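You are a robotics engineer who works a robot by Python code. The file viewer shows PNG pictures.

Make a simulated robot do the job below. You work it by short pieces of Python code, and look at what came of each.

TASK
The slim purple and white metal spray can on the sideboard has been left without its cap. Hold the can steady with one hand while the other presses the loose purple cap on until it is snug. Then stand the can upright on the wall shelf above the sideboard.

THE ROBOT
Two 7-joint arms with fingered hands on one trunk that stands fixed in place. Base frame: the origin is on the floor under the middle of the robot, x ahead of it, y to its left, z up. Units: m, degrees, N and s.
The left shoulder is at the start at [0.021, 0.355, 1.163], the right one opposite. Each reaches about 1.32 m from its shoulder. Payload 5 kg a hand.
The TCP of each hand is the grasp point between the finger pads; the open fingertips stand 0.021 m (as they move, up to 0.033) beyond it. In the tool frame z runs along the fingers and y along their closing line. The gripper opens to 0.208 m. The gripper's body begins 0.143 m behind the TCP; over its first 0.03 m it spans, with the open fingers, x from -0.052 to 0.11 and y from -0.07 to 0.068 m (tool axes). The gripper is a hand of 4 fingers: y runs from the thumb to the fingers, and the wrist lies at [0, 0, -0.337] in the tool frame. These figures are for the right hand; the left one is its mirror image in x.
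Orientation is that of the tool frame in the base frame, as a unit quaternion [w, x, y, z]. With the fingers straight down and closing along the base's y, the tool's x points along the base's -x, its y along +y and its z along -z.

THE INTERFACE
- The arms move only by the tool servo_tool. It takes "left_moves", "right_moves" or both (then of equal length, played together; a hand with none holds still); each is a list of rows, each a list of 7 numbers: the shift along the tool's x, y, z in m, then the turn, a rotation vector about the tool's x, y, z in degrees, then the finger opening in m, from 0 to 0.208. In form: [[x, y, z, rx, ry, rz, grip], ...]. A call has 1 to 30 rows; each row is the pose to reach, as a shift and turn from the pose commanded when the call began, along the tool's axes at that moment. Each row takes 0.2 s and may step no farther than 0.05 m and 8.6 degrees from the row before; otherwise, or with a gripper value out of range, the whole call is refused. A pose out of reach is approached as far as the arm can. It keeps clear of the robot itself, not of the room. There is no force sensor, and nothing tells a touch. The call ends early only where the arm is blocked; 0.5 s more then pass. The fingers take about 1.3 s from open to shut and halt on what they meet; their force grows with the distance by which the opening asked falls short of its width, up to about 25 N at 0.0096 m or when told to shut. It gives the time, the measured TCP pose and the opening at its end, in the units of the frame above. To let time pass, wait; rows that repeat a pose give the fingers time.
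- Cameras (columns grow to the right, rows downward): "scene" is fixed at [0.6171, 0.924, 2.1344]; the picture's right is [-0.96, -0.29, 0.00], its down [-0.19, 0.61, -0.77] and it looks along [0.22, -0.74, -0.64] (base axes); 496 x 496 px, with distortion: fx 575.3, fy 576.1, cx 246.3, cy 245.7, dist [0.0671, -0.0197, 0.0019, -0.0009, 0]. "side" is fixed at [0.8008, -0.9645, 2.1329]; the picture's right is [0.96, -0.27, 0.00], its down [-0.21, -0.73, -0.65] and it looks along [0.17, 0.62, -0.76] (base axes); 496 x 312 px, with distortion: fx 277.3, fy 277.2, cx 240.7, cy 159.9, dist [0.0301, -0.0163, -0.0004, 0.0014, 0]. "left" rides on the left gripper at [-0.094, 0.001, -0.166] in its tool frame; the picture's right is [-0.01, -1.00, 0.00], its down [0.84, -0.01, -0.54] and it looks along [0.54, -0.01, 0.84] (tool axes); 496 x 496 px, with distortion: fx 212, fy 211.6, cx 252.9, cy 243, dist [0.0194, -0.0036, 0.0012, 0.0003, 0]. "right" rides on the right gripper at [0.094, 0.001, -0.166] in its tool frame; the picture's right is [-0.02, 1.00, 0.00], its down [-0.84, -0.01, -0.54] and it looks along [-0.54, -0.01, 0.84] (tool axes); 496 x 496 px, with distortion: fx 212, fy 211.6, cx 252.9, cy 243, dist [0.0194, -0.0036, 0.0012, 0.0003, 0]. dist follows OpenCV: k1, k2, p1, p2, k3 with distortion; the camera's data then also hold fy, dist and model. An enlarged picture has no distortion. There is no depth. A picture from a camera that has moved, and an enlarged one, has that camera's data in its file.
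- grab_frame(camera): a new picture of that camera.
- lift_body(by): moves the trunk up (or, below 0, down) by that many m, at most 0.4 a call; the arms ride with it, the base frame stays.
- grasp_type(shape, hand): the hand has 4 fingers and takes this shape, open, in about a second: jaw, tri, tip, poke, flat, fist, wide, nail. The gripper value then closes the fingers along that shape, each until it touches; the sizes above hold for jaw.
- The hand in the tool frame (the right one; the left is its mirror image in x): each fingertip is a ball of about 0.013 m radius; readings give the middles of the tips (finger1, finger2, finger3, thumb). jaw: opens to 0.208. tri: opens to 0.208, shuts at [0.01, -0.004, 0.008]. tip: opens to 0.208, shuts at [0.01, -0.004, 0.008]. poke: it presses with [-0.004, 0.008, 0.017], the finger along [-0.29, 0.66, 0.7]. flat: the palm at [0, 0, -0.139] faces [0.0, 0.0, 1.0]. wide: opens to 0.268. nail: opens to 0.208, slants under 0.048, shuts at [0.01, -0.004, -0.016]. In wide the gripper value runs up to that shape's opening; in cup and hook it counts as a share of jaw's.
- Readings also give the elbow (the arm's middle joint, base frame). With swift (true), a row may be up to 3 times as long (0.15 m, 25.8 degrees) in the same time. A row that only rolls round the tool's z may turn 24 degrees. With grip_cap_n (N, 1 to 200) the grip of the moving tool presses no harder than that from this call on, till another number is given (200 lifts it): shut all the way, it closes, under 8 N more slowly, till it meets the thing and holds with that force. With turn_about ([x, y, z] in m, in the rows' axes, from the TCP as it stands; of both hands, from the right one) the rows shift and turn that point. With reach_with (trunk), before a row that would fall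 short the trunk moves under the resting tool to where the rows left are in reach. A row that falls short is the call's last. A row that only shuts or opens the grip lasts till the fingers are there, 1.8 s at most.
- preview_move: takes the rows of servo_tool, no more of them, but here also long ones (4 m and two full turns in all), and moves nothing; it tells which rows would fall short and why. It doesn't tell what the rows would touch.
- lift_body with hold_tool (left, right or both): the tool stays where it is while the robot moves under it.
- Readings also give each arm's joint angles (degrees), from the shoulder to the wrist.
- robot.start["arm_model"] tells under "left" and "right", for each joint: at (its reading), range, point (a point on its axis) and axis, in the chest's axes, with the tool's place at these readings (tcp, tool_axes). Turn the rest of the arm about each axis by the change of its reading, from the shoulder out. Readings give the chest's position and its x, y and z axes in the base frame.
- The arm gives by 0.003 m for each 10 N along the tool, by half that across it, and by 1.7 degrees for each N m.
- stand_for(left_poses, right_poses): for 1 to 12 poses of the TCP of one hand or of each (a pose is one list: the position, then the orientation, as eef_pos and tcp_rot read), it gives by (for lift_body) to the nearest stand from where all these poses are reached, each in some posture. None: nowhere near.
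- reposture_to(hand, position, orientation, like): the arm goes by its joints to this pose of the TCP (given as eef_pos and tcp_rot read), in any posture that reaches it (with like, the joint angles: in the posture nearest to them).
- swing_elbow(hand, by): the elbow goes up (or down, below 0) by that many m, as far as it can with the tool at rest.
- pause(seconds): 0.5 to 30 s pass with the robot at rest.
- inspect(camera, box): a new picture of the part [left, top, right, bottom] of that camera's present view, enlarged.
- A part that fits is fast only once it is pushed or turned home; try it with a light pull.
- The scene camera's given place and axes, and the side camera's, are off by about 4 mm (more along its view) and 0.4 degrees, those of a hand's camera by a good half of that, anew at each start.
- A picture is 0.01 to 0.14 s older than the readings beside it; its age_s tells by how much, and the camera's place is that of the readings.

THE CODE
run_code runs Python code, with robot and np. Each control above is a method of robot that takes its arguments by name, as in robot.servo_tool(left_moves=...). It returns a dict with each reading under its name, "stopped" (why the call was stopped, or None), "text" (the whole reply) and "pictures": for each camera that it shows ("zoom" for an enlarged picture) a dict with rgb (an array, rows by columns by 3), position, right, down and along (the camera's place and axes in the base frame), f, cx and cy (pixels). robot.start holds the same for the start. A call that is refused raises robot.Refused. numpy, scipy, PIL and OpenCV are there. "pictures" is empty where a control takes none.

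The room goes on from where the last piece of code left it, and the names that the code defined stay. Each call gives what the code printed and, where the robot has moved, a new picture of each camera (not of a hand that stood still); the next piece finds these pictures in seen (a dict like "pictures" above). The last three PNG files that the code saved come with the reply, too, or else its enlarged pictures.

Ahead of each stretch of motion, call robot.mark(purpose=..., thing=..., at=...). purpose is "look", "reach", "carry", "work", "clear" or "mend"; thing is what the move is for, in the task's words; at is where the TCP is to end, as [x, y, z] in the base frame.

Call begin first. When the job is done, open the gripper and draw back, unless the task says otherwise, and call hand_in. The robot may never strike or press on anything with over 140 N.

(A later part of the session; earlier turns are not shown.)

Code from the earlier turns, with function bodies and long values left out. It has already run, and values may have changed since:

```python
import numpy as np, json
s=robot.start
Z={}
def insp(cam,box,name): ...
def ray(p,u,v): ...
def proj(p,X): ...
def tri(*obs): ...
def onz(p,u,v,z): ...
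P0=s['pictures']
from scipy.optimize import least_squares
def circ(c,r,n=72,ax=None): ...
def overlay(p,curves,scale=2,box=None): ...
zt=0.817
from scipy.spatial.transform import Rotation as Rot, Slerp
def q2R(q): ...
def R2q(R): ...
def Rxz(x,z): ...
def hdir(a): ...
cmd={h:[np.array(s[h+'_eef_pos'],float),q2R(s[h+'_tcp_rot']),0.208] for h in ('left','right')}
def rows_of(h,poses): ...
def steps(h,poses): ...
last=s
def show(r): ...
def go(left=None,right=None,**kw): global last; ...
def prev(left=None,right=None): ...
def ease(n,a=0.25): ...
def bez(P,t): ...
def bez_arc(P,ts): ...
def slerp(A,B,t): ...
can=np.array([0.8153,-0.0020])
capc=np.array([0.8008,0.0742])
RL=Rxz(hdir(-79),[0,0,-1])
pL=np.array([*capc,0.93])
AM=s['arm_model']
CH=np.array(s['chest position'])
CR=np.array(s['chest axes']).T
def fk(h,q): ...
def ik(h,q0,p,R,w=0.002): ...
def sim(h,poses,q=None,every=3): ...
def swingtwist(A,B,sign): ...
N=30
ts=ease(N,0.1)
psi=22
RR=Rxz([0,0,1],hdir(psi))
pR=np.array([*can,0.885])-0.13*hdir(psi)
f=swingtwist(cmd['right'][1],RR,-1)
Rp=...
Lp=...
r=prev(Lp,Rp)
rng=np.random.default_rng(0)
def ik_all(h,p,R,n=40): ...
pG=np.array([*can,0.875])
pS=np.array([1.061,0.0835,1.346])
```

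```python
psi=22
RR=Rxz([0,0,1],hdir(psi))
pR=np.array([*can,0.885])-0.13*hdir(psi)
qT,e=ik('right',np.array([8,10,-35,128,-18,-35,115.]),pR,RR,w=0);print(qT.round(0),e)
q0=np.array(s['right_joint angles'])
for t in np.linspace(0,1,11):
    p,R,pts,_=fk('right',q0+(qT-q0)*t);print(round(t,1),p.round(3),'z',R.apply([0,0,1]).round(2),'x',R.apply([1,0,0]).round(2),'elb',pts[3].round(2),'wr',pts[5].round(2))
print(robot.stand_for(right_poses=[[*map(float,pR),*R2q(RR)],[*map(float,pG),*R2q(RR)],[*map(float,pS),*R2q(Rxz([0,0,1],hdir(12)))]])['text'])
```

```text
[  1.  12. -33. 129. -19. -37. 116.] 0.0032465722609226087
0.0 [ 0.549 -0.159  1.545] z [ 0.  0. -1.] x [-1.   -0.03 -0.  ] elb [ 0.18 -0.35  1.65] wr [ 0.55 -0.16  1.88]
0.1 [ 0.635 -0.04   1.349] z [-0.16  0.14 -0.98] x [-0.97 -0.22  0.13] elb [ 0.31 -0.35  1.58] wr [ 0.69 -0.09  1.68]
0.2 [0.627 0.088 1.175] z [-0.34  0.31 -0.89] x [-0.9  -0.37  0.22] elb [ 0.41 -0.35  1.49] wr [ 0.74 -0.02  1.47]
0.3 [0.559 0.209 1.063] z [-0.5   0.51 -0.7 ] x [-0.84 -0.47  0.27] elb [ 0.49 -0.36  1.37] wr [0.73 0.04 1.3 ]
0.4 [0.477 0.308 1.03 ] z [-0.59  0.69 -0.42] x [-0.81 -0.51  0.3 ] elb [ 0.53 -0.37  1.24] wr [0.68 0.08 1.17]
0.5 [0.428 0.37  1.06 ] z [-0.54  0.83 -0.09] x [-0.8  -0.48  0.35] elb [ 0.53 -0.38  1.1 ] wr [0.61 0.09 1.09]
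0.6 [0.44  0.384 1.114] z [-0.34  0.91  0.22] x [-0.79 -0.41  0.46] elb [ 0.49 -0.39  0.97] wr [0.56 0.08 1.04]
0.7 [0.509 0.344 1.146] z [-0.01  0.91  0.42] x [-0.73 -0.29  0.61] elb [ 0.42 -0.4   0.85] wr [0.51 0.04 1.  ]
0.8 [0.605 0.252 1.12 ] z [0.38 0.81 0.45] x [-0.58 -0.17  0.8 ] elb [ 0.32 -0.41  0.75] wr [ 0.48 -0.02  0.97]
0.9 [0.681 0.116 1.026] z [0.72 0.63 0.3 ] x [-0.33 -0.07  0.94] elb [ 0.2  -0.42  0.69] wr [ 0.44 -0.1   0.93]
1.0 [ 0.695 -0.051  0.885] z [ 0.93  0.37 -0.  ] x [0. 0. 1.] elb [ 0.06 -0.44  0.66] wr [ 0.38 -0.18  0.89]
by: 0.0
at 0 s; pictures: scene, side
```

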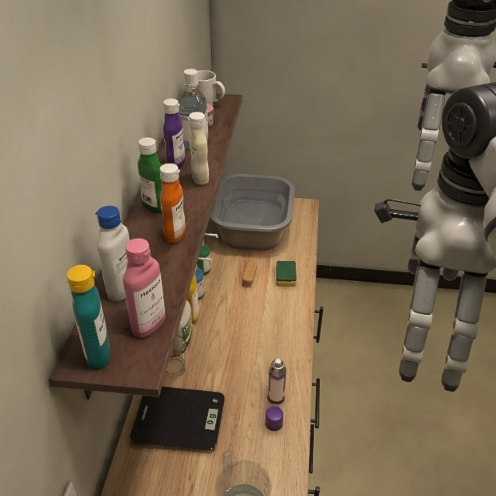

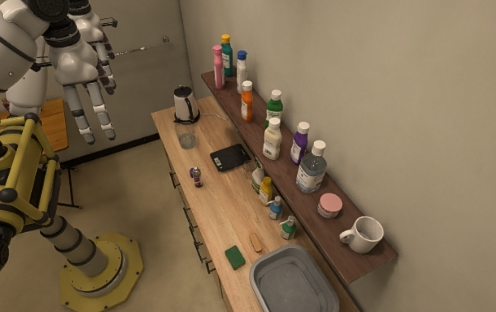

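```python
import time
def rpath(sg,bow,pw,tw0,tw1,N=24,psi=22):
    RRl=Rxz([0,0,1],hdir(psi));pRl=np.array([*can,0.885])-0.13*hdir(psi)
    A=cmd['right'][1];ts=ease(N,0.1);out=[]
    f=swingtwist(A,RRl,sg)
    for p,t in zip(bez_arc([cmd['right'][0],[0.70,-0.2,1.3],[0.70,-0.14,0.98],pRl],ts),ts):
        a=t**pw;u=np.clip((t-tw0)/(tw1-tw0),0,1)
        R=Rot.from_rotvec([0,0,np.radians(bow)*np.sin(np.pi*a**1.5)])*f(a,u) if False else f(a,u)
        z=R.apply([0,0,1]);side=np.cross([0,0,1],hdir(psi));ax=np.cross(z,side);ax/=np.linalg.norm(ax)
        R=Rot.from_rotvec(ax*np.radians(bow)*np.sin(np.pi*a))*R
        out.append((p,R,0.208+(0.10-0.208)*t))
    return out
RS=Rxz([0,0,1],hdir(12))
tail=[(pG,RR,0.1),(pG+[0.02,0.02,0.25],RR,0.1),(pS-0.16*hdir(12)+[0,0,0.03],RS,0.1),(pS+[0,0,0.03],RS,0.1),(pS,RS,0.1)]
for sg in (-1,1):
  for bow in (0,15,25,35):
    for pw in (1.3,2.0):
        P=rpath(sg,bow,pw,0,1)+tail
        r=robot.preview_move(right_moves=rows_of('right',P))
        print(sg,bow,pw,r['text'].split('\n')[0][:200])
```

```text
-1 0 1.3 right hand would fall short: row 19, 20, 21 (row 19: joint 5 at its end (1 is at the shoulder); short by 0.007 m and 2.0 degrees; another posture of the arm reaches the last pose; with reach_with the 
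-1 0 2.0 right hand would fall short: row 20 (row 20: joint 5 at its end (1 is at the shoulder); short by 0.007 m and 3.0 degrees; another posture of the arm reaches the last pose; with reach_with the robot lo
-1 15 1.3 right hand would fall short: row 21, 22, 23, 24, 25, 26, 27, 28, 29 (row 21: joint 5 at its end (1 is at the shoulder); short by 0.033 m and 353.0 degrees; another posture of the arm reaches the last 
-1 15 2.0 every row is in reach
-1 25 1.3 every row is in reach
-1 25 2.0 every row is in reach
-1 35 1.3 every row is in reach
-1 35 2.0 right hand would fall short: row 19 (row 19: joint 3, 7 at its end (1 is at the shoulder); short by 0.006 m and 81.0 degrees; another posture of the arm reaches the last pose; with reach_with the robo
1 0 1.3 right hand would fall short: row 8, 9, 10, 11, 12, 13, 14, 15, 16, 17, 18, 19, 20, 21, 22, 23, 24, 25, 26 (row 8: joint 1, 3, 7 at its end (1 is at the shoulder); short by 0.005 m and 2.0 degrees; ano
1 0 2.0 right hand would fall short: row 9, 10, 11, 12, 13, 14, 15, 16, 17, 18, 19, 20, 21, 22, 23, 24, 25 (row 9: joint 3, 7 at its end (1 is at the shoulder); short by 0.021 m and 5.0 degrees; another postu
1 15 1.3 right hand would fall short: row 10, 11, 12, 13, 14, 15, 16, 17, 18, 19, 20, 21, 22 (row 10: joint 1, 3, 7 at its end (1 is at the shoulder); short by 0.034 m and 9.0 degrees; another posture of the a
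1 15 2.0 right hand would fall short: row 9, 10, 11, 12, 13, 14, 15, 16, 17, 18, 19, 20, 21, 22 (row 9: joint 3, 7 at its end (1 is at the shoulder); short by 0.011 m and 3.0 degrees; another posture of the ar
1 25 1.3 right hand would fall short: row 10, 11, 12, 13, 14, 15, 16, 17, 18, 19, 20 (row 10: joint 3, 7 at its end (1 is at the shoulder); short by 0.011 m and 3.0 degrees; another posture of the arm reaches 
1 25 2.0 right hand would fall short: row 10, 11, 12, 13, 14, 15, 16, 17, 18, 19, 20, 21, 22 (row 10: joint 3, 7 at its end (1 is at the shoulder); short by 0.033 m and 9.0 degrees; another posture of the arm 
1 35 1.3 right hand would fall short: row 13, 14, 15 (row 13: joint 3, 7 at its end (1 is at the shoulder); short by 0.01 m and 3.0 degrees; another posture of the arm reaches the last pose; with reach_with th
1 35 2.0 right hand would fall short: row 10, 11, 12, 13, 14, 15, 16, 17, 18, 19, 20 (row 10: joint 3, 7 at its end (1 is at the shoulder); short by 0.022 m and 7.0 degrees; another posture of the arm reaches
at 0 s; pictures: scene, side
```

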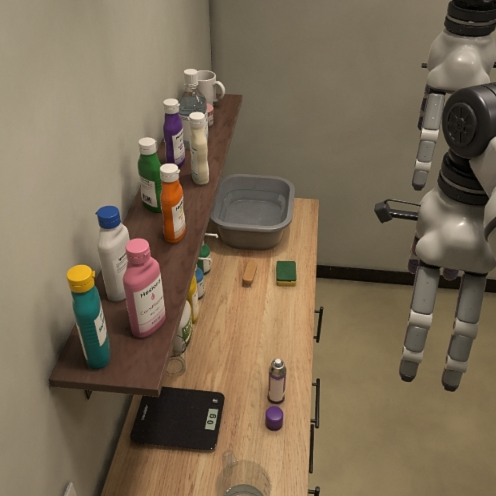

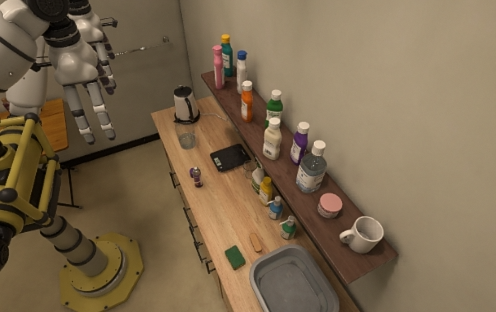

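```python
def resample(poses,n=None,dp=0.04,dr=8.2,a=0.1):
    c=np.r_[0,np.cumsum([max(np.linalg.norm(b[0]-a_[0])/dp,np.degrees((a_[1].inv()*b[1]).magnitude())/dr,1e-6) for a_,b in zip(poses,poses[1:])])]
    if n is None: n=int(np.ceil(c[-1]/(1-a)))
    out=[]
    for t in ease(n,a):
        x=min(t*c[-1],c[-1]-1e-9);i=np.searchsorted(c,x,side='right')-1;u=(x-c[i])/(c[i+1]-c[i]);A,B=poses[i],poses[i+1]
        out.append((A[0]+(B[0]-A[0])*u,slerp(A[1],B[1],u),A[2]+(B[2]-A[2])*u))
    return out
dense=[tuple(cmd['right'])]+rpath(-1,24,1.5,0,1,N=200)
Rp=resample(dense,dr=8.5,a=0.04);print(len(Rp),steps('right',Rp))
Rp=resample(dense,n=30,a=0.04);print(steps('right',Rp))
q=sim('right',Rp,every=2)
q=sim('right',tail,q,1)
r=prev(Lp,Rp)
```

```text
31 (np.float64(0.028417775547941667), np.float64(8.304824099043218))
(np.float64(0.029388345095359102), np.float64(8.581562262612143))
1 [ 0.556 -0.16   1.534] [ 164.    3. -144.   54.  -12.  114.  114.] 0.0 elb [ 0.19 -0.36  1.65] wr [ 0.55 -0.16  1.87]
3 [ 0.584 -0.166  1.483] [ 162.    9. -138.   63.  -18.  105.  102.] 0.0 elb [ 0.2  -0.41  1.64] wr [ 0.57 -0.19  1.82]
5 [ 0.607 -0.17   1.431] [ 160.   17. -132.   73.  -23.   95.   90.] 0.0 elb [ 0.22 -0.48  1.62] wr [ 0.58 -0.22  1.76]
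7 [ 0.627 -0.172  1.38 ] [ 156.   25. -127.   82.  -29.   86.   78.] 0.0 elb [ 0.23 -0.54  1.59] wr [ 0.58 -0.25  1.71]
9 [ 0.643 -0.171  1.331] [ 152.   32. -122.   91.  -35.   77.   66.] 0.0 elb [ 0.25 -0.6   1.55] wr [ 0.58 -0.28  1.64]
11 [ 0.656 -0.168  1.282] [ 147.   39. -119.   99.  -42.   68.   54.] 0.0 elb [ 0.26 -0.65  1.5 ] wr [ 0.58 -0.31  1.58]
13 [ 0.667 -0.164  1.235] [ 142.   45. -116.  106.  -50.   59.   42.] 0.0 elb [ 0.27 -0.69  1.46] wr [ 0.57 -0.33  1.51]
15 [ 0.676 -0.158  1.188] [ 137.   50. -114.  113.  -58.   50.   30.] 0.0 elb [ 0.27 -0.72  1.41] wr [ 0.56 -0.35  1.44]
17 [ 0.683 -0.151  1.142] [ 132.   54. -114.  119.  -70.   40.   20.] 0.0 elb [ 0.28 -0.75  1.37] wr [ 0.54 -0.36  1.37]
19 [ 0.688 -0.141  1.097] [ 128.   56. -117.  125.  -88.   31.   17.] 0.0 elb [ 0.28 -0.76  1.34] wr [ 0.52 -0.36  1.3 ]
21 [ 0.692 -0.13   1.053] [ 118.   57. -114.  130. -118.   29.   24.] 0.0 elb [ 0.3  -0.77  1.29] wr [ 0.5  -0.35  1.22]
23 [ 0.695 -0.117  1.01 ] [ 104.   57. -108.  134. -149.   35.   30.] 0.0 elb [ 0.32 -0.77  1.22] wr [ 0.47 -0.33  1.15]
25 [ 0.696 -0.101  0.969] [  62.   54.  -73.  137. -164.   49.    5.] 0.3 elb [ 0.32 -0.75  1.02] wr [ 0.44 -0.29  1.07]
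27 [ 0.696 -0.082  0.929] [   5.    4.  -18.  136. -164.   59.  -78.] 0.4 elb [ 0.1  -0.38  0.66] wr [ 0.41 -0.25  0.99]
29 [ 0.695 -0.057  0.892] [ -10.  -16.  -14.  131. -164.   41. -118.] 0.0 elb [-0.03 -0.2   0.68] wr [ 0.39 -0.19  0.9 ]
30 [ 0.695 -0.051  0.885] [ -12.  -17.  -15.  129. -164.   36. -123.] 0.0 elb [-0.04 -0.19  0.68] wr [ 0.38 -0.18  0.88]
1 [ 0.815 -0.002  0.875] [   1.  -23.  -11.  113. -164.   33. -126.] 0.0 elb [ 0.07 -0.15  0.7 ] wr [ 0.5  -0.13  0.87]
2 [0.835 0.018 1.125] [  22.  -23.   -9.  118. -164.   56. -116.] 48.6 elb [ 0.23 -0.15  0.75] wr [ 0.55 -0.16  1.09]
3 [0.904 0.05  1.376] [  99.   17.  -76.  101. -164.   75.  -15.] 0.4 elb [ 0.51 -0.47  1.25] wr [ 0.57 -0.02  1.38]
4 [1.061 0.084 1.376] [ 100.    8.  -80.   74. -164.   56.  -17.] 0.0 elb [ 0.52 -0.39  1.26] wr [0.73 0.01 1.38]
5 [1.061 0.084 1.346] [ 102.    9.  -87.   75. -164.   56.  -10.] 0.0 elb [ 0.52 -0.4   1.27] wr [0.73 0.01 1.35]
L steps (np.float64(0.024269338975987105), np.float64(4.591050531816193))
R steps (np.float64(0.029388345095359102), np.float64(8.581562262612143))
every row is in reach
left fingertips at the last pose, as now bent (base frame): [[0.681, 0.08, 0.922], [0.692, 0.023, 0.922], [0.921, 0.068, 0.922], [0.91, 0.125, 0.922]]
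right fingertips at the last pose, as now bent (base frame): [[0.746, -0.156, 0.914], [0.746, -0.156, 0.856], [0.66, 0.06, 0.855], [0.658, 0.06, 0.913]]
at 0 s; pictures: scene, side
```

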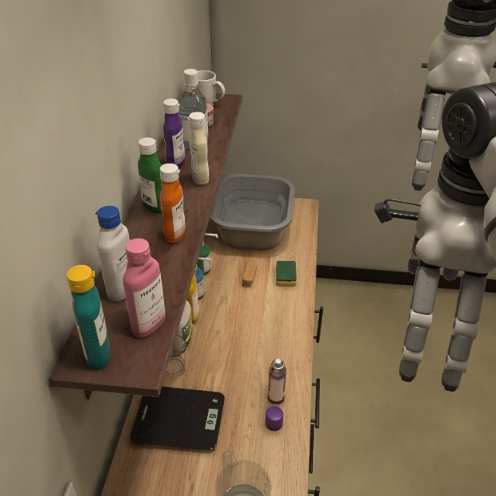

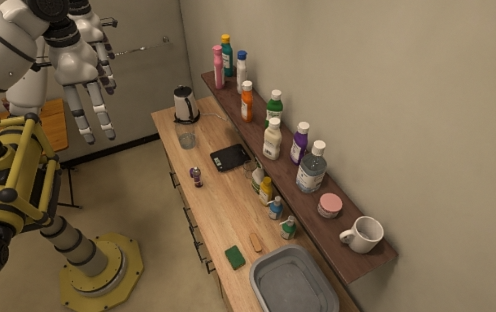

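```python
for bow,pw in ((20,1.5),(24,1.5),(28,1.5),(32,1.5),(24,1.8),(28,1.8)):
    dense=[tuple(cmd['right'])]+rpath(-1,bow,pw,0,1,N=200)
    P=resample(dense,n=22,a=0.04)
    print('==',bow,pw,robot.preview_move(right_moves=rows_of('right',P+tail))['text'].split('\n')[0][:140])
    for sg in (-1,1):
        pr=[(P[-1][0],P[-1][1]*Rot.from_rotvec([0,0,np.radians(sg*30*k)]),0.1) for k in range(1,9)]
        print('  ',sg,robot.preview_move(right_moves=rows_of('right',P+pr))['text'].split('\n')[0][:140])
```

```text
== 20 1.5 right hand would fall short: row 19 (row 19: joint 5 at its end (1 is at the shoulder); short by 0.031 m and 332.0 degrees; another posture 
   -1 right hand would fall short: row 19 (row 19: joint 5 at its end (1 is at the shoulder); short by 0.031 m and 332.0 degrees; another posture 
   1 right hand would fall short: row 19 (row 19: joint 5 at its end (1 is at the shoulder); short by 0.031 m and 332.0 degrees; another posture 
== 24 1.5 every row is in reach
   -1 every row is in reach
   1 every row is in reach
== 28 1.5 every row is in reach
   -1 every row is in reach
   1 every row is in reach
== 32 1.5 every row is in reach
   -1 every row is in reach
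   1 every row is in reach
== 24 1.8 every row is in reach
   -1 every row is in reach
   1 every row is in reach
== 28 1.8 every row is in reach
   -1 every row is in reach
   1 every row is in reach
at 0 s; pictures: scene, side
```

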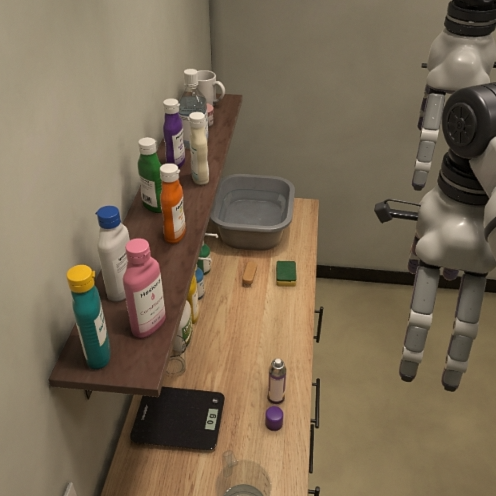

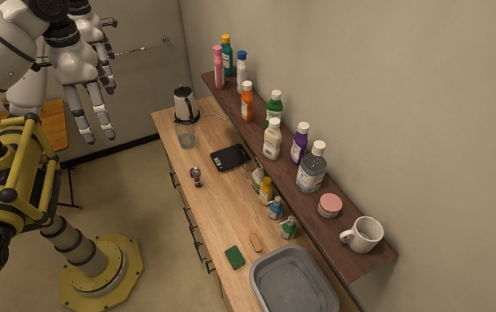

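```python
dense=[tuple(cmd['right'])]+rpath(-1,28,1.6,0,1,N=200)
k=[i for i,d in enumerate(dense) if d[0][2]<1.05][0]
Rp1=resample(dense[:k+1],dr=8.4,a=0.07);n=len(Rp1);print(n)
ts=ease(n,0.15)
pL=np.array([*capc,0.92])
Lp=[(p,slerp(cmd['left'][1],RL,min(1,t/0.8)),0.208+(0.06-0.208)*min(1,t/0.7)) for p,t in zip(bez_arc([cmd['left'][0],[0.70,0.13,1.30],[*capc,1.2],pL],ts),ts)]
r=prev(Lp,Rp1)
if r['text'].startswith('every row'):
    robot.mark(purpose='reach',thing='the loose purple cap (left hand) and the spray can (right hand)',at=[float(capc[0]),float(capc[1]),0.854])
    r=go(Lp,Rp1)
```

```text
23
L steps (np.float64(0.033997547145687916), np.float64(6.340581297137446))
R steps (np.float64(0.02899324722595847), np.float64(8.38830814794073))
every row is in reach
left fingertips at the last pose, as now bent (base frame): [[0.681, 0.08, 0.912], [0.692, 0.023, 0.912], [0.921, 0.068, 0.912], [0.91, 0.125, 0.912]]
right fingertips at the last pose, as now bent (base frame): [[0.724, -0.204, 0.959], [0.675, -0.18, 0.939], [0.67, -0.041, 1.125], [0.719, -0.065, 1.145]]
left [0.8009 0.0738 0.9201] err [ 0.1 -0.4  0.1] rot err [0.16 0.02 0.03] gap 0.0593
   tips [[-0.0293, 0.0426, 0.0082], [0.0284, 0.0422, 0.0079], [0.0284, -0.0417, 0.0078], [-0.0293, -0.0431, 0.009]] 
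   q [118.1, 7.9, -126.5, 72.2, -52.0, 72.1, 59.9] elbow [0.48, 0.3955, 1.3822]
right [ 0.6926 -0.1294  1.0482] err [-0.1 -1.   1.4] rot err [ 0.05 -0.18 -0.06] gap 0.1273
   tips [[0.029, 0.0775, 0.0083], [-0.0294, 0.0772, 0.008], [-0.0292, -0.0772, 0.0075], [0.0284, -0.0769, 0.0092]] 
   q [117.9, 58.1, -115.2, 128.3, -110.0, 24.0, 12.8] elbow [0.2907, -0.772, 1.2861]
t 5.1 stopped None chest [0.0001, -0.0009, 1.1613]
at 5 s; pictures: scene, right, left, side
```

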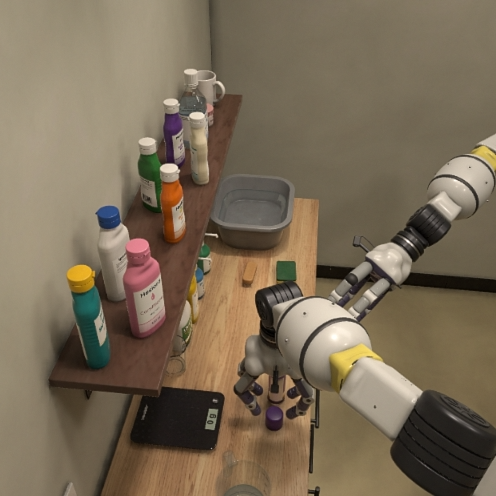

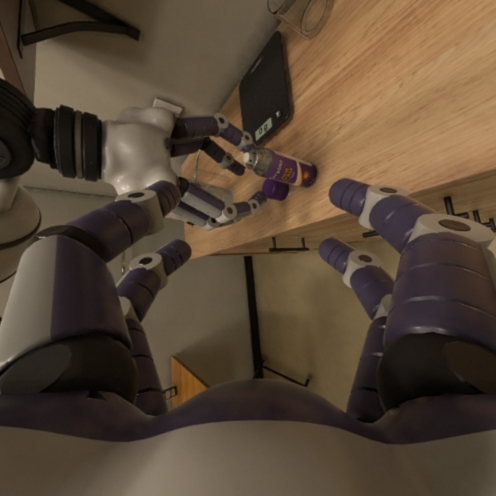

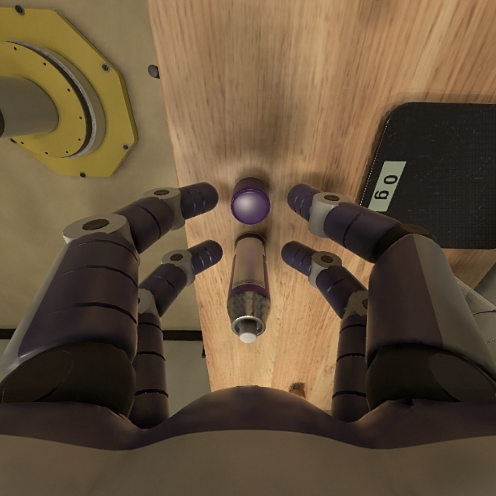

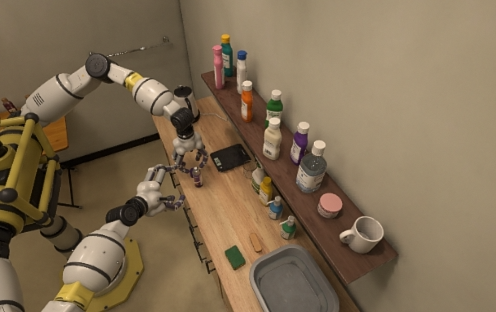

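```python
cur=[circ([*can,zt],0.0228),circ([*can,0.935],0.0228),circ([*can,0.958],0.016),circ([*can,0.9698],0.0075),circ([*capc,zt],0.0235),circ([*capc,0.856],0.0225)]
p=insp('left',[165,170,335,350],'le2');overlay(p,cur).save('o1.png')
p=insp('right',[225,130,330,220],'ri2');overlay(p,cur).save('o2.png')
print(cmd['right'][1].as_matrix().round(2))
qc=np.array(last['right_joint angles'])
for qg in ([88,23,-124,129,-26,-75,-148],[75,40,-100,129,-35,-70,-160],[1,12,-33,129,-19,-37,116]):
    qT,e=ik('right',np.array(qg,float),pR,RR,w=0);print(qT.round(0),e)
    for t in np.linspace(0,1,9):
        p,R,pts,_=fk('right',qc+(qT-qc)*t);print('  ',round(t,2),p.round(3),'z',R.apply([0,0,1]).round(2),'x',R.apply([1,0,0]).round(2),'elb',pts[3].round(2),'wr',pts[5].round(2))
```

```text
le2 (496, 496, 3) {'position': array([0.7807, 0.1658, 1.0863]), 'right': array([9.785e-01, 2.065e-01, 4.000e-04]), 'down': array([ 0.1741, -0.8261,  0.536 ]), 'along': array([ 0.111 , -0.5244, -0.8442]), 'f': 585.5, 'cx': 255.9, 'cy': 201.7, 'age_s': 0.039}
ri2 (496, 496, 3) {'position': array([ 0.682 , -0.2836,  1.1596]), 'right': array([ 0.011 , -0.5925, -0.8055]), 'down': array([-0.9999, -0.0128, -0.0041]), 'along': array([-0.0079,  0.8055, -0.5926]), 'f': 1003.7, 'cx': 131.8, 'cy': 569.4, 'age_s': 0.044}
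[[ 0.85  0.02  0.53]
 [-0.41 -0.6   0.69]
 [ 0.33 -0.8  -0.5 ]]
[  87.   29. -128.  129.  -31.  -87. -152.] 0.009176558442761553
   0.0 [ 0.692 -0.129  1.048] z [ 0.53  0.69 -0.5 ] x [ 0.85 -0.41  0.33] elb [ 0.29 -0.77  1.29] wr [ 0.51 -0.36  1.22]
   0.12 [ 0.637 -0.05   1.037] z [ 0.36  0.84 -0.4 ] x [ 0.9 -0.2  0.4] elb [ 0.32 -0.75  1.28] wr [ 0.51 -0.33  1.17]
   0.25 [0.599 0.008 1.046] z [ 0.26  0.94 -0.24] x [ 0.86 -0.11  0.5 ] elb [ 0.35 -0.73  1.27] wr [ 0.51 -0.31  1.13]
   0.38 [0.587 0.043 1.061] z [ 0.25  0.97 -0.06] x [ 0.77 -0.16  0.61] elb [ 0.38 -0.71  1.25] wr [ 0.5  -0.28  1.08]
   0.5 [0.599 0.057 1.068] z [0.33 0.94 0.09] x [ 0.64 -0.29  0.71] elb [ 0.41 -0.68  1.23] wr [ 0.49 -0.26  1.04]
   0.62 [0.629 0.054 1.054] z [0.48 0.86 0.17] x [ 0.47 -0.42  0.78] elb [ 0.43 -0.66  1.21] wr [ 0.47 -0.24  1.  ]
   0.75 [0.663 0.033 1.017] z [0.65 0.74 0.18] x [ 0.26 -0.44  0.86] elb [ 0.45 -0.63  1.18] wr [ 0.44 -0.22  0.96]
   0.88 [ 0.689 -0.002  0.957] z [0.81 0.57 0.11] x [ 0.08 -0.3   0.95] elb [ 0.47 -0.6   1.15] wr [ 0.41 -0.2   0.92]
   1.0 [ 0.695 -0.051  0.885] z [ 0.93  0.37 -0.  ] x [0. 0. 1.] elb [ 0.48 -0.58  1.12] wr [ 0.38 -0.18  0.88]
[  69.   37. -108.  129.  -36.  -76. -168.] 0.00996744769297241
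   0.0 [ 0.692 -0.129  1.048] z [ 0.53  0.69 -0.5 ] x [ 0.85 -0.41  0.33] elb [ 0.29 -0.77  1.29] wr [ 0.51 -0.36  1.22]
   0.12 [ 0.64  -0.054  1.037] z [ 0.37  0.84 -0.39] x [ 0.89 -0.19  0.42] elb [ 0.32 -0.76  1.27] wr [ 0.51 -0.34  1.17]
   0.25 [6.030e-01 1.000e-03 1.047e+00] z [ 0.27  0.93 -0.23] x [ 0.83 -0.11  0.55] elb [ 0.35 -0.74  1.24] wr [ 0.51 -0.31  1.12]
   0.38 [0.59  0.035 1.065] z [ 0.26  0.96 -0.04] x [ 0.71 -0.17  0.68] elb [ 0.37 -0.73  1.21] wr [ 0.5  -0.29  1.08]
   0.5 [0.6   0.047 1.077] z [0.33 0.93 0.13] x [ 0.56 -0.3   0.77] elb [ 0.39 -0.71  1.17] wr [ 0.49 -0.27  1.03]
   0.62 [0.629 0.042 1.069] z [0.48 0.85 0.23] x [ 0.36 -0.43  0.83] elb [ 0.41 -0.69  1.13] wr [ 0.47 -0.24  0.99]
   0.75 [0.663 0.021 1.034] z [0.65 0.72 0.24] x [ 0.16 -0.44  0.89] elb [ 0.41 -0.67  1.09] wr [ 0.44 -0.22  0.95]
   0.88 [ 0.689 -0.011  0.97 ] z [0.81 0.56 0.16] x [ 0.01 -0.29  0.96] elb [ 0.42 -0.65  1.04] wr [ 0.41 -0.2   0.92]
   1.0 [ 0.695 -0.051  0.885] z [ 0.93  0.37 -0.  ] x [ 0. -0.  1.] elb [ 0.42 -0.63  1.  ] wr [ 0.38 -0.18  0.88]
[  1.  12. -33. 129. -19. -37. 116.] 0.00023905739422820548
   0.0 [ 0.692 -0.129  1.048] z [ 0.53  0.69 -0.5 ] x [ 0.85 -0.41  0.33] elb [ 0.29 -0.77  1.29] wr [ 0.51 -0.36  1.22]
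   0.12 [ 0.612 -0.007  1.025] z [ 0.3   0.86 -0.41] x [ 0.89 -0.4  -0.2 ] elb [ 0.35 -0.74  1.23] wr [ 0.51 -0.3   1.16]
   0.25 [0.537 0.087 1.043] z [ 0.11  0.97 -0.22] x [ 0.67 -0.24 -0.7 ] elb [ 0.4  -0.7   1.15] wr [ 0.5  -0.24  1.12]
   0.38 [0.493 0.144 1.091] z [0.05 1.   0.05] x [ 0.21  0.04 -0.98] elb [ 0.42 -0.66  1.05] wr [ 0.48 -0.19  1.08]
   0.5 [0.496 0.161 1.143] z [0.12 0.95 0.3 ] x [-0.34  0.32 -0.88] elb [ 0.4  -0.62  0.95] wr [ 0.46 -0.16  1.04]
   0.62 [0.543 0.14  1.167] z [0.32 0.83 0.46] x [-0.75  0.52 -0.42] elb [ 0.36 -0.57  0.85] wr [ 0.44 -0.14  1.01]
   0.75 [0.615 0.091 1.135] z [0.58 0.67 0.46] x [-0.81  0.53  0.24] elb [ 0.28 -0.53  0.76] wr [ 0.42 -0.14  0.98]
   0.88 [0.677 0.023 1.038] z [0.81 0.51 0.3 ] x [-0.51  0.35  0.79] elb [ 0.18 -0.48  0.69] wr [ 0.4  -0.15  0.94]
   1.0 [ 0.695 -0.051  0.885] z [0.93 0.37 0.  ] x [-0. -0.  1.] elb [ 0.06 -0.44  0.66] wr [ 0.38 -0.18  0.89]
at 5 s; pictures: o1.png, ri2.png, o2.png
```

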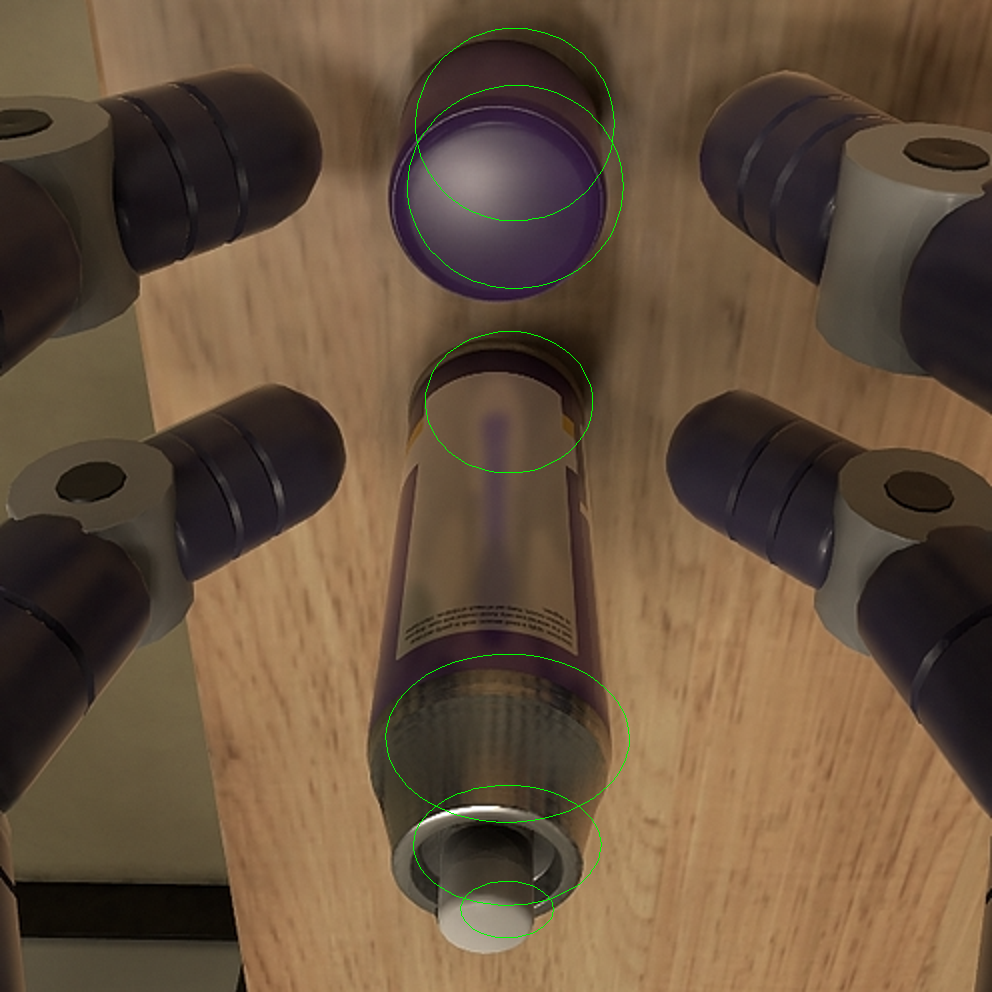

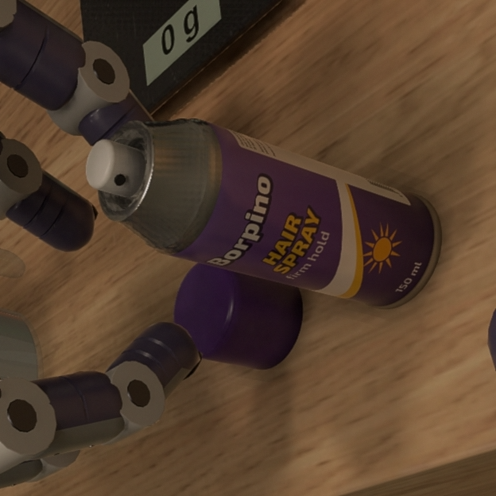

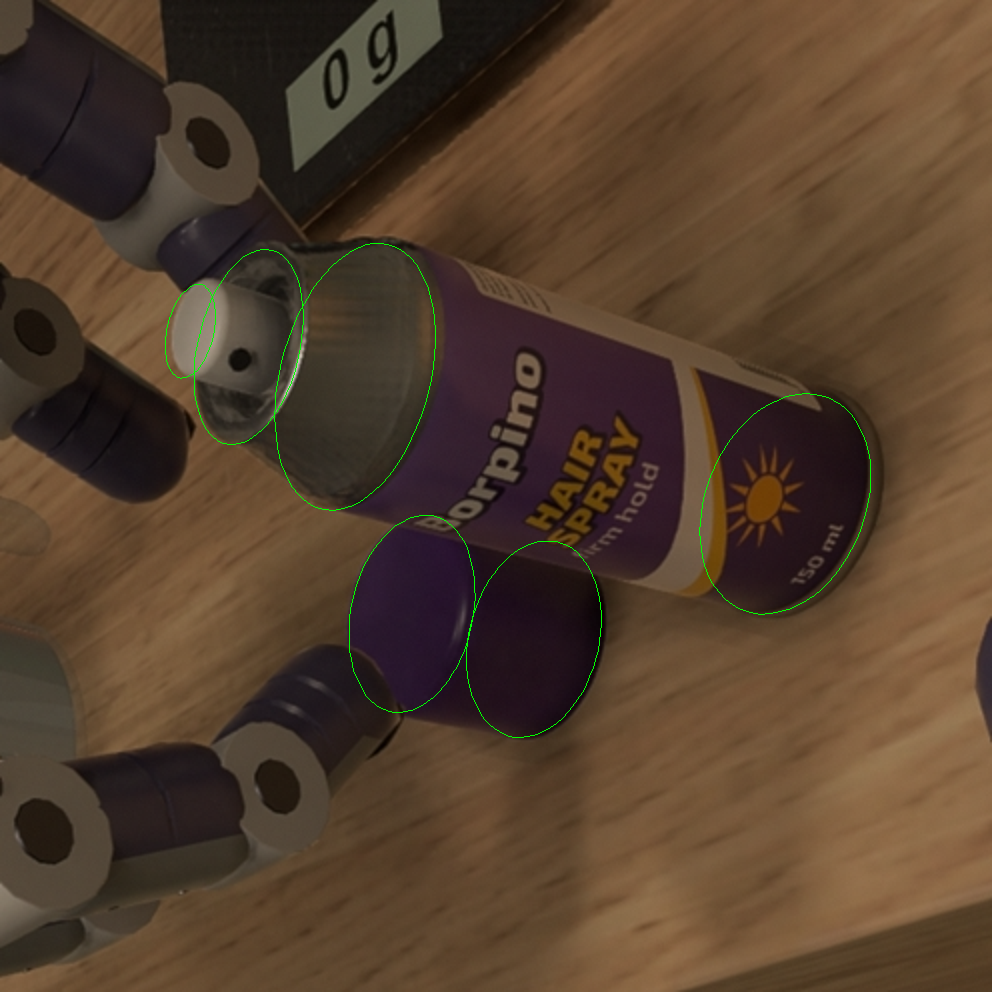

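```python
def ik2(h,q,p,R,lam=0.02,it=12):
    rg=np.array(AM[h]['range']);q=np.array(q,float)
    for _ in range(it):
        a,b,pts,axs=fk(h,q)
        e=np.r_[p-a,(R*b.inv()).as_rotvec()*0.3]
        J=np.r_[np.cross(axs,a-pts).T,axs.T*0.3]
        dq=J.T@np.linalg.solve(J@J.T+lam**2*np.eye(6),e)
        q=np.clip(q+np.degrees(dq),rg[:,0],rg[:,1])
        if np.linalg.norm(e)<2e-4: break
    return q,np.linalg.norm(e)
psi=30
RR=Rxz([0,0,1],hdir(psi))
pR=np.array([*can,0.885])-0.13*hdir(psi)
A=cmd['right'][1];pA=cmd['right'][0]
zA=A.apply([0,0,1]);yawA=np.degrees(np.arctan2(zA[1],zA[0]));pitA=np.degrees(np.arcsin(zA[2]))
def ypr(y,pt,ro):
    z=hdir(y)*np.cos(np.radians(pt))+np.array([0,0,np.sin(np.radians(pt))])
    return Rxz([0,0,1],z)*Rot.from_rotvec([0,0,np.radians(ro)])
rolA=(ypr(yawA,pitA,0).inv()*A).as_rotvec(degrees=True)[2];print(yawA,pitA,rolA)
def rp2(dy,dpit,n=60):
    out=[]
    for t in np.linspace(0,1,n):
        y=bez([[yawA],[yawA+dy],[yawA+dy],[psi]],t)[0];pt=bez([[pitA],[pitA+dpit],[dpit*0.3],[0]],t)[0]
        out.append((pA+(pR-pA)*t,ypr(y,pt,rolA*(1-t)),cmd['right'][2]+(0.10-cmd['right'][2])*t))
    return out
for dpit in (0,15,30):
  for dy in (0,5,10,15,20,25):
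    q=qc.copy();m6=99;m5=0;em=0
    for p,R,g in rp2(dy,dpit):
        q,e=ik2('right',q,p,R);m6=min(m6,abs(q[5]));m5=min(m5,q[4]);em=max(em,e)
    print(dpit,dy,q.round(0),round(m6),round(m5),round(em,4))
```

```text
52.360568689408495 -30.028122407008407 67.49706242639822
0 0 [  -2.    7.  -21.  128. -164.   34.  -97.] 21 -164 0.0023
0 5 [  -2.    7.  -21.  128. -164.   34.  -97.] 16 -164 0.0018
0 10 [  -2.    7.  -21.  128. -164.   34.  -97.] 11 -164 0.0021
0 15 [  -2.    7.  -21.  128. -164.   34.  -97.] 4 -164 0.0023
0 20 [  84.   39. -124.  128.  -39.  -69. -153.] 0 -110 0.0002
0 25 [  73.   44. -110.  128.  -40.  -63. -162.] 0 -110 0.0002
15 0 [  -2.    7.  -21.  128. -164.   34.  -97.] 19 -164 0.0016
15 5 [  -2.    7.  -21.  128. -164.   34.  -97.] 14 -164 0.0018
15 10 [  -2.    7.  -21.  128. -164.   34.  -97.] 8 -164 0.0021
15 15 [  -2.    7.  -21.  128. -164.   34.  -97.] 1 -164 0.0023
15 20 [  85.   39. -125.  128.  -39.  -70. -152.] 1 -110 0.0002
15 25 [  58.   46.  -94.  128.  -39.  -56. -172.] 1 -110 0.0002
30 0 [  -2.    7.  -21.  128. -164.   34.  -97.] 16 -164 0.0016
30 5 [  -2.    7.  -21.  128. -164.   34.  -97.] 10 -164 0.0018
30 10 [  -2.    7.  -21.  128. -164.   34.  -97.] 3 -164 0.0021
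30 15 [  -2.    7.  -21.  128. -164.   34.  -97.] 0 -164 0.0023
30 20 [  -2.    7.  -21.  128. -164.   34.  -97.] 1 -164 0.0026
30 25 [  75.   43. -113.  128.  -40.  -64. -160.] 0 -118 0.0002
at 5 s; pictures: none, as the robot has not moved
```

```python
for dy in (18,20,22,24,26,28,30):
    q=qc.copy()
    for p,R,g in rp2(dy,0): q,e=ik2('right',q,p,R)
    P=resample(rp2(dy,0),dr=7.5,a=0.12)
    pG=np.array([*can,0.875])
    tl=[(pG,RR,0.1)]+[(bez([pG,pG+[0,0,0.3],pS-0.2*hdir(12)+[0,0,0.05],pS+[0,0,0.02]],t),slerp(RR,RS,t),0.1) for t in np.linspace(0.08,1,30-len(P)-1)]
    print(dy,q.round(0),len(P),robot.preview_move(right_moves=rows_of('right',P+tl))['text'].split('\n')[0][:160])
def sphere_outline(p,c,r):
    d=c-p['position'];L=np.linalg.norm(d);d=d/L;u=np.cross(d,[0.3,0.5,0.8]);u/=np.linalg.norm(u);v=np.cross(d,u)
    t=np.linspace(0,2*np.pi,60);return c-d*r*r/L+r*np.sqrt(1-r*r/L/L)*(np.outer(np.cos(t),u)+np.outer(np.sin(t),v))
def tips_w(r,h): return np.array(r[h+'_eef_pos'])+q2R(r[h+'_tcp_rot']).apply(r[h+'_fingertips'])
cp=onz(Z['le2'],249,101.5,0.856);print(cp,onz(Z['le2'],243,463,0.9698))
print(tri((Z['le2'],243,463),(Z['ri2'],99,163)),tri((Z['le2'],249,101.5),(Z['ri2'],206,308)))
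overlay(Z['le2'],[sphere_outline(Z['le2'],c,0.013) for c in tips_w(last,'left')]+[circ(cp,0.0225),circ([cp[0],cp[1],zt],0.0235)]).save('o1.png')
```

```text
18 [  91.   36. -131.  128.  -38.  -74. -148.] 15 right hand would fall short: row 21, 22, 23, 24, 25, 26, 27, 28, 29, 30 (row 21: the arm would meet the other arm; short by 0.024 m and 1.0 degrees; another pos
20 [  84.   39. -124.  128.  -39.  -69. -153.] 15 right hand would fall short: row 21, 22, 23, 24, 25, 26, 27, 28, 29, 30 (row 21: the arm would meet the other arm; short by 0.024 m and 1.0 degrees; another pos
22 [  79.   42. -118.  128.  -39.  -66. -157.] 15 right hand would fall short: row 21, 22, 23, 24, 25, 26, 27, 28, 29, 30 (row 21: the arm would meet the other arm; short by 0.024 m and 1.0 degrees; another pos
24 [  75.   43. -112.  128.  -40.  -64. -161.] 16 right hand would fall short: row 22, 23, 24, 25, 26, 27, 28, 29, 30 (row 22: the arm would meet the other arm; short by 0.039 m and 1.0 degrees; another posture
26 [  71.   44. -108.  128.  -40.  -62. -163.] 16 right hand would fall short: row 22, 23, 24, 25, 26, 27, 28, 29, 30 (row 22: the arm would meet the other arm; short by 0.039 m and 1.0 degrees; another posture
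28 [  67.   45. -104.  128.  -39.  -60. -166.] 16 right hand would fall short: row 22, 23, 24, 25, 26, 27, 28, 29, 30 (row 22: the arm would meet the other arm; short by 0.039 m and 1.0 degrees; another posture
30 [  64.   45. -101.  128.  -39.  -59. -168.] 17 right hand would fall short: row 23, 24, 25, 26, 27, 28, 29, 30 (row 23: the arm would meet the other arm; short by 0.056 m and 2.0 degrees; another posture of 
[0.7978 0.071  0.856 ] [ 0.8129 -0.007   0.9698]
(array([ 0.8136, -0.0064,  0.9707]), [np.float64(0.0009), np.float64(0.0009)]) (array([0.7986, 0.0714, 0.8575]), [np.float64(0.0009), np.float64(0.0009)])
at 5 s; pictures: scene, side, o1.png
```

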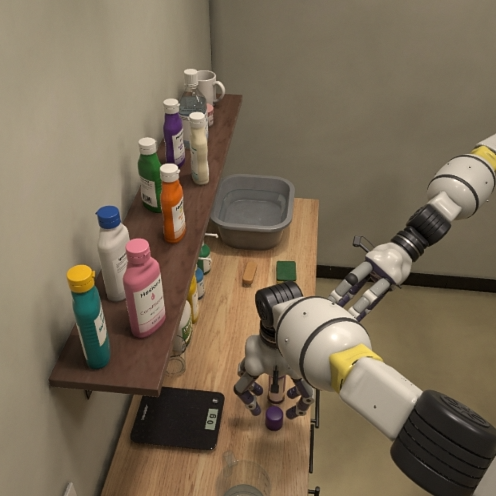

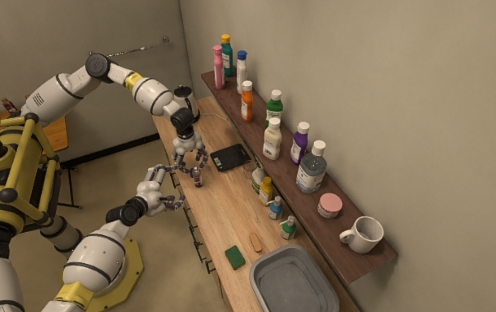

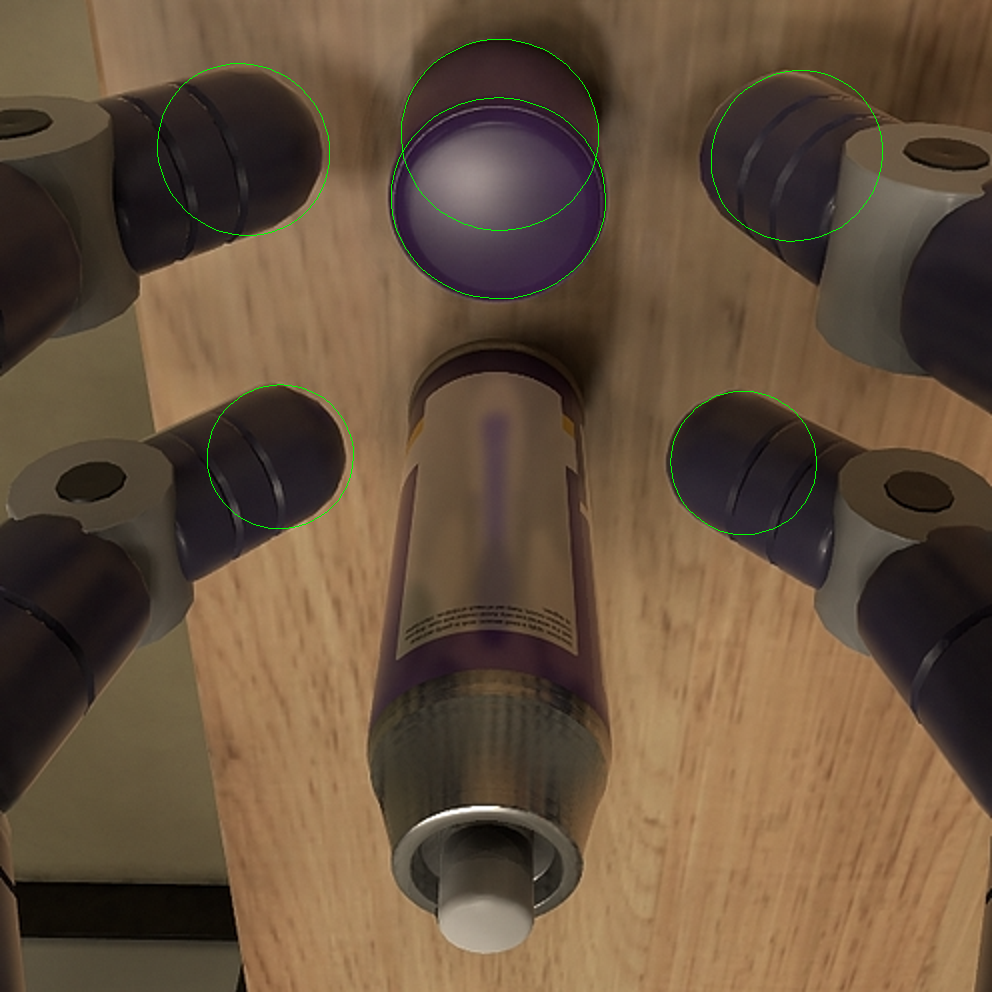

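```python
capc=np.array([0.7990,0.0716]);can=np.array([0.8140,-0.0055])
pR=np.array([*can,0.882])-0.13*hdir(psi)
Rp2=resample(rp2(23,0),dr=7.5,a=0.12);n=len(Rp2)
pC=np.array([*capc,0.853]);p0=cmd['left'][0]
m=8
Lp2=[(bez([p0,[*capc,0.89],pC],t),RL,0.06-0.01*t) for t in ease(m,0.3)]
for g in ([0.042,0.032,0.024,0.016,0.008]+[0.0]*20)[:n-m]: Lp2.append((pC,RL,g))
r=prev(Lp2,Rp2)
if r['text'].startswith('every row'):
    robot.mark(purpose='reach',thing='the loose purple cap',at=[float(x) for x in pC])
    r=go(Lp2,Rp2,grip_cap_n=20)
```

```text
L steps (np.float64(0.012208303989962293), np.float64(6.3611093629270335e-15))
R steps (np.float64(0.015598095732088924), np.float64(7.074838659740576))
every row is in reach
left fingertips at the last pose, as now bent (base frame): [[0.753, 0.092, 0.845], [0.764, 0.035, 0.845], [0.846, 0.051, 0.845], [0.836, 0.108, 0.844]]
right fingertips at the last pose, as now bent (base frame): [[0.747, -0.134, 0.91], [0.747, -0.134, 0.852], [0.67, 0.0, 0.852], [0.671, 0.0, 0.91]]
left [0.7987 0.0705 0.8539] err [-0.3 -1.1  0.9] rot err [0.16 0.02 0.03] gap 0.0115
   tips [[-0.0281, 0.0136, 0.0059], [0.0286, 0.013, 0.0061], [0.0298, -0.0118, 0.0056], [-0.0309, -0.0163, 0.0074]] 
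   q [113.7, 8.0, -126.8, 73.7, -55.9, 68.2, 62.1] elbow [0.4972, 0.395, 1.3454]
right [ 0.7002 -0.0722  0.8813] err [-1.2 -1.7 -0.7] rot err [-0.02  0.08 -0.02] gap 0.0999
   tips [[0.0287, 0.0628, 0.0084], [-0.0286, 0.0636, 0.0078], [-0.0291, -0.0633, 0.0077], [0.029, -0.0632, 0.0077]] 
   q [73.4, 44.2, -111.7, 128.6, -40.1, -62.9, -160.9] elbow [0.3917, -0.6878, 1.0371]
t 8.9 stopped None chest [0.0006, -0.0004, 1.1648]
at 9 s; pictures: scene, right, left, side
```

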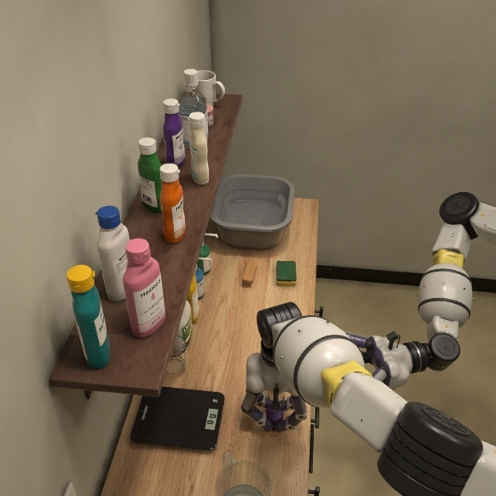

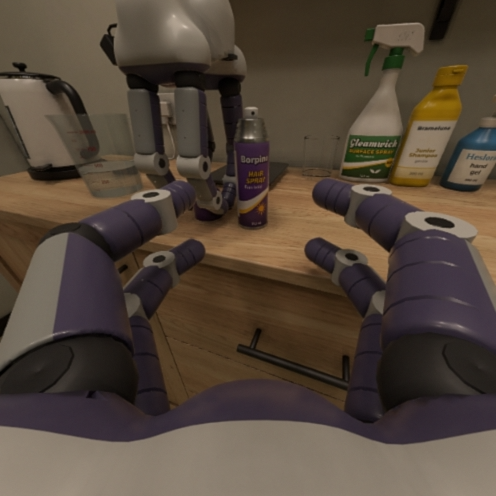

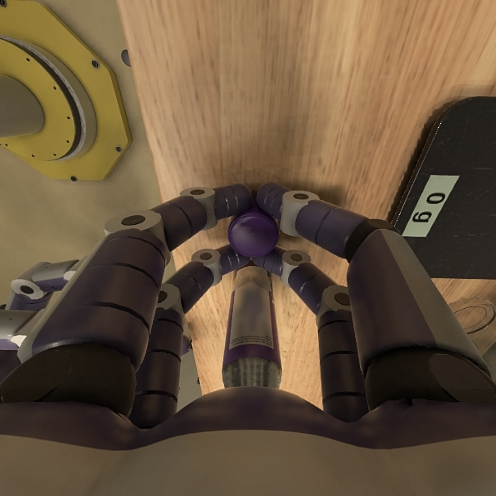

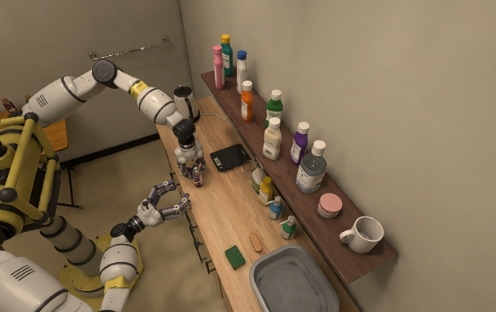

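```python
print(last['text'])
p=insp('left',[200,180,310,290],'le3')
cur=[circ([*can,zt],0.0228),circ([*can,0.935],0.0228),circ([*can,0.958],0.016),circ([*can,0.9698],0.0075),circ([*capc,zt],0.0235),circ([*capc,0.856],0.0225)]
overlay(p,cur[4:]+[sphere_outline(p,c,0.013) for c in tips_w(last,'left')]).save('o1.png')
p=insp('right',[160,100,300,240],'ri3');overlay(p,cur).save('o2.png')
p=insp('scene',[235,370,320,450],'sc3');overlay(p,cur[4:]).save('o3.png')
```

```text
time: 8.9
left_eef_pos: [0.7987, 0.0705, 0.8539]
left_tcp_rot: [-0.001, 0.772, -0.636, -0.001]
left_finger_gap: 0.0115
left_shape: jaw
left_fingertips: [[-0.0281, 0.0136, 0.0059], [0.0286, 0.013, 0.0061], [0.0298, -0.0118, 0.0056], [-0.0309, -0.0163, 0.0074]]
left_joint angles: [113.7, 8.0, -126.8, 73.7, -55.9, 68.2, 62.1]
left_elbow: [0.4972, 0.395, 1.3454]
right_eef_pos: [0.7002, -0.0722, 0.8813]
right_tcp_rot: [-0.183, 0.684, 0.183, 0.683]
right_finger_gap: 0.0999
right_shape: jaw
right_fingertips: [[0.0287, 0.0628, 0.0084], [-0.0286, 0.0636, 0.0078], [-0.0291, -0.0633, 0.0077], [0.029, -0.0632, 0.0077]]
right_joint angles: [73.4, 44.2, -111.7, 128.6, -40.1, -62.9, -160.9]
right_elbow: [0.3917, -0.6878, 1.0371]
left joints allow a turn about the tool's z of: [240.0, -120.0]
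right joints allow a turn about the tool's z of: [360.0, -30.0]
trunk travel left (down, up): [-0.54, 0.081]
chest position: [0.0006, -0.0004, 1.1648]
chest axes: [[1.0, 0.0, -0.0019], [0.0, 1.0, 0.0], [0.0019, 0.0, 1.0]]
le3 (496, 496, 3) {'position': array([0.7795, 0.1634, 1.0192]), 'right': array([ 9.788e-01,  2.048e-01, -8.000e-04]), 'down': array([ 0.1733, -0.8262,  0.5362]), 'along': array([ 0.1091, -0.5249, -0.8441]), 'f': 955.8, 'cx': 238.6, 'cy': 284.1, 'age_s': 0.048}
ri3 (496, 496, 3) {'position': array([ 0.5581, -0.1566,  0.9768]), 'right': array([ 0.4999, -0.8659, -0.0153]), 'down': array([-0.475 , -0.2594, -0.8409]), 'along': array([ 0.7242,  0.4276, -0.5409]), 'f': 753.1, 'cx': 328.7, 'cy': 506.2, 'age_s': 0.02}
sc3 (496, 496, 3) {'position': array([0.6171, 0.924 , 2.1344]), 'right': array([-0.9566, -0.2913,  0.    ]), 'down': array([-0.1863,  0.6116, -0.769 ]), 'along': array([ 0.224 , -0.7356, -0.6393]), 'f': 3371.4, 'cx': 65.7, 'cy': -705.9, 'age_s': 0.042}
at 9 s; pictures: o2.png, sc3.png, o3.png
```

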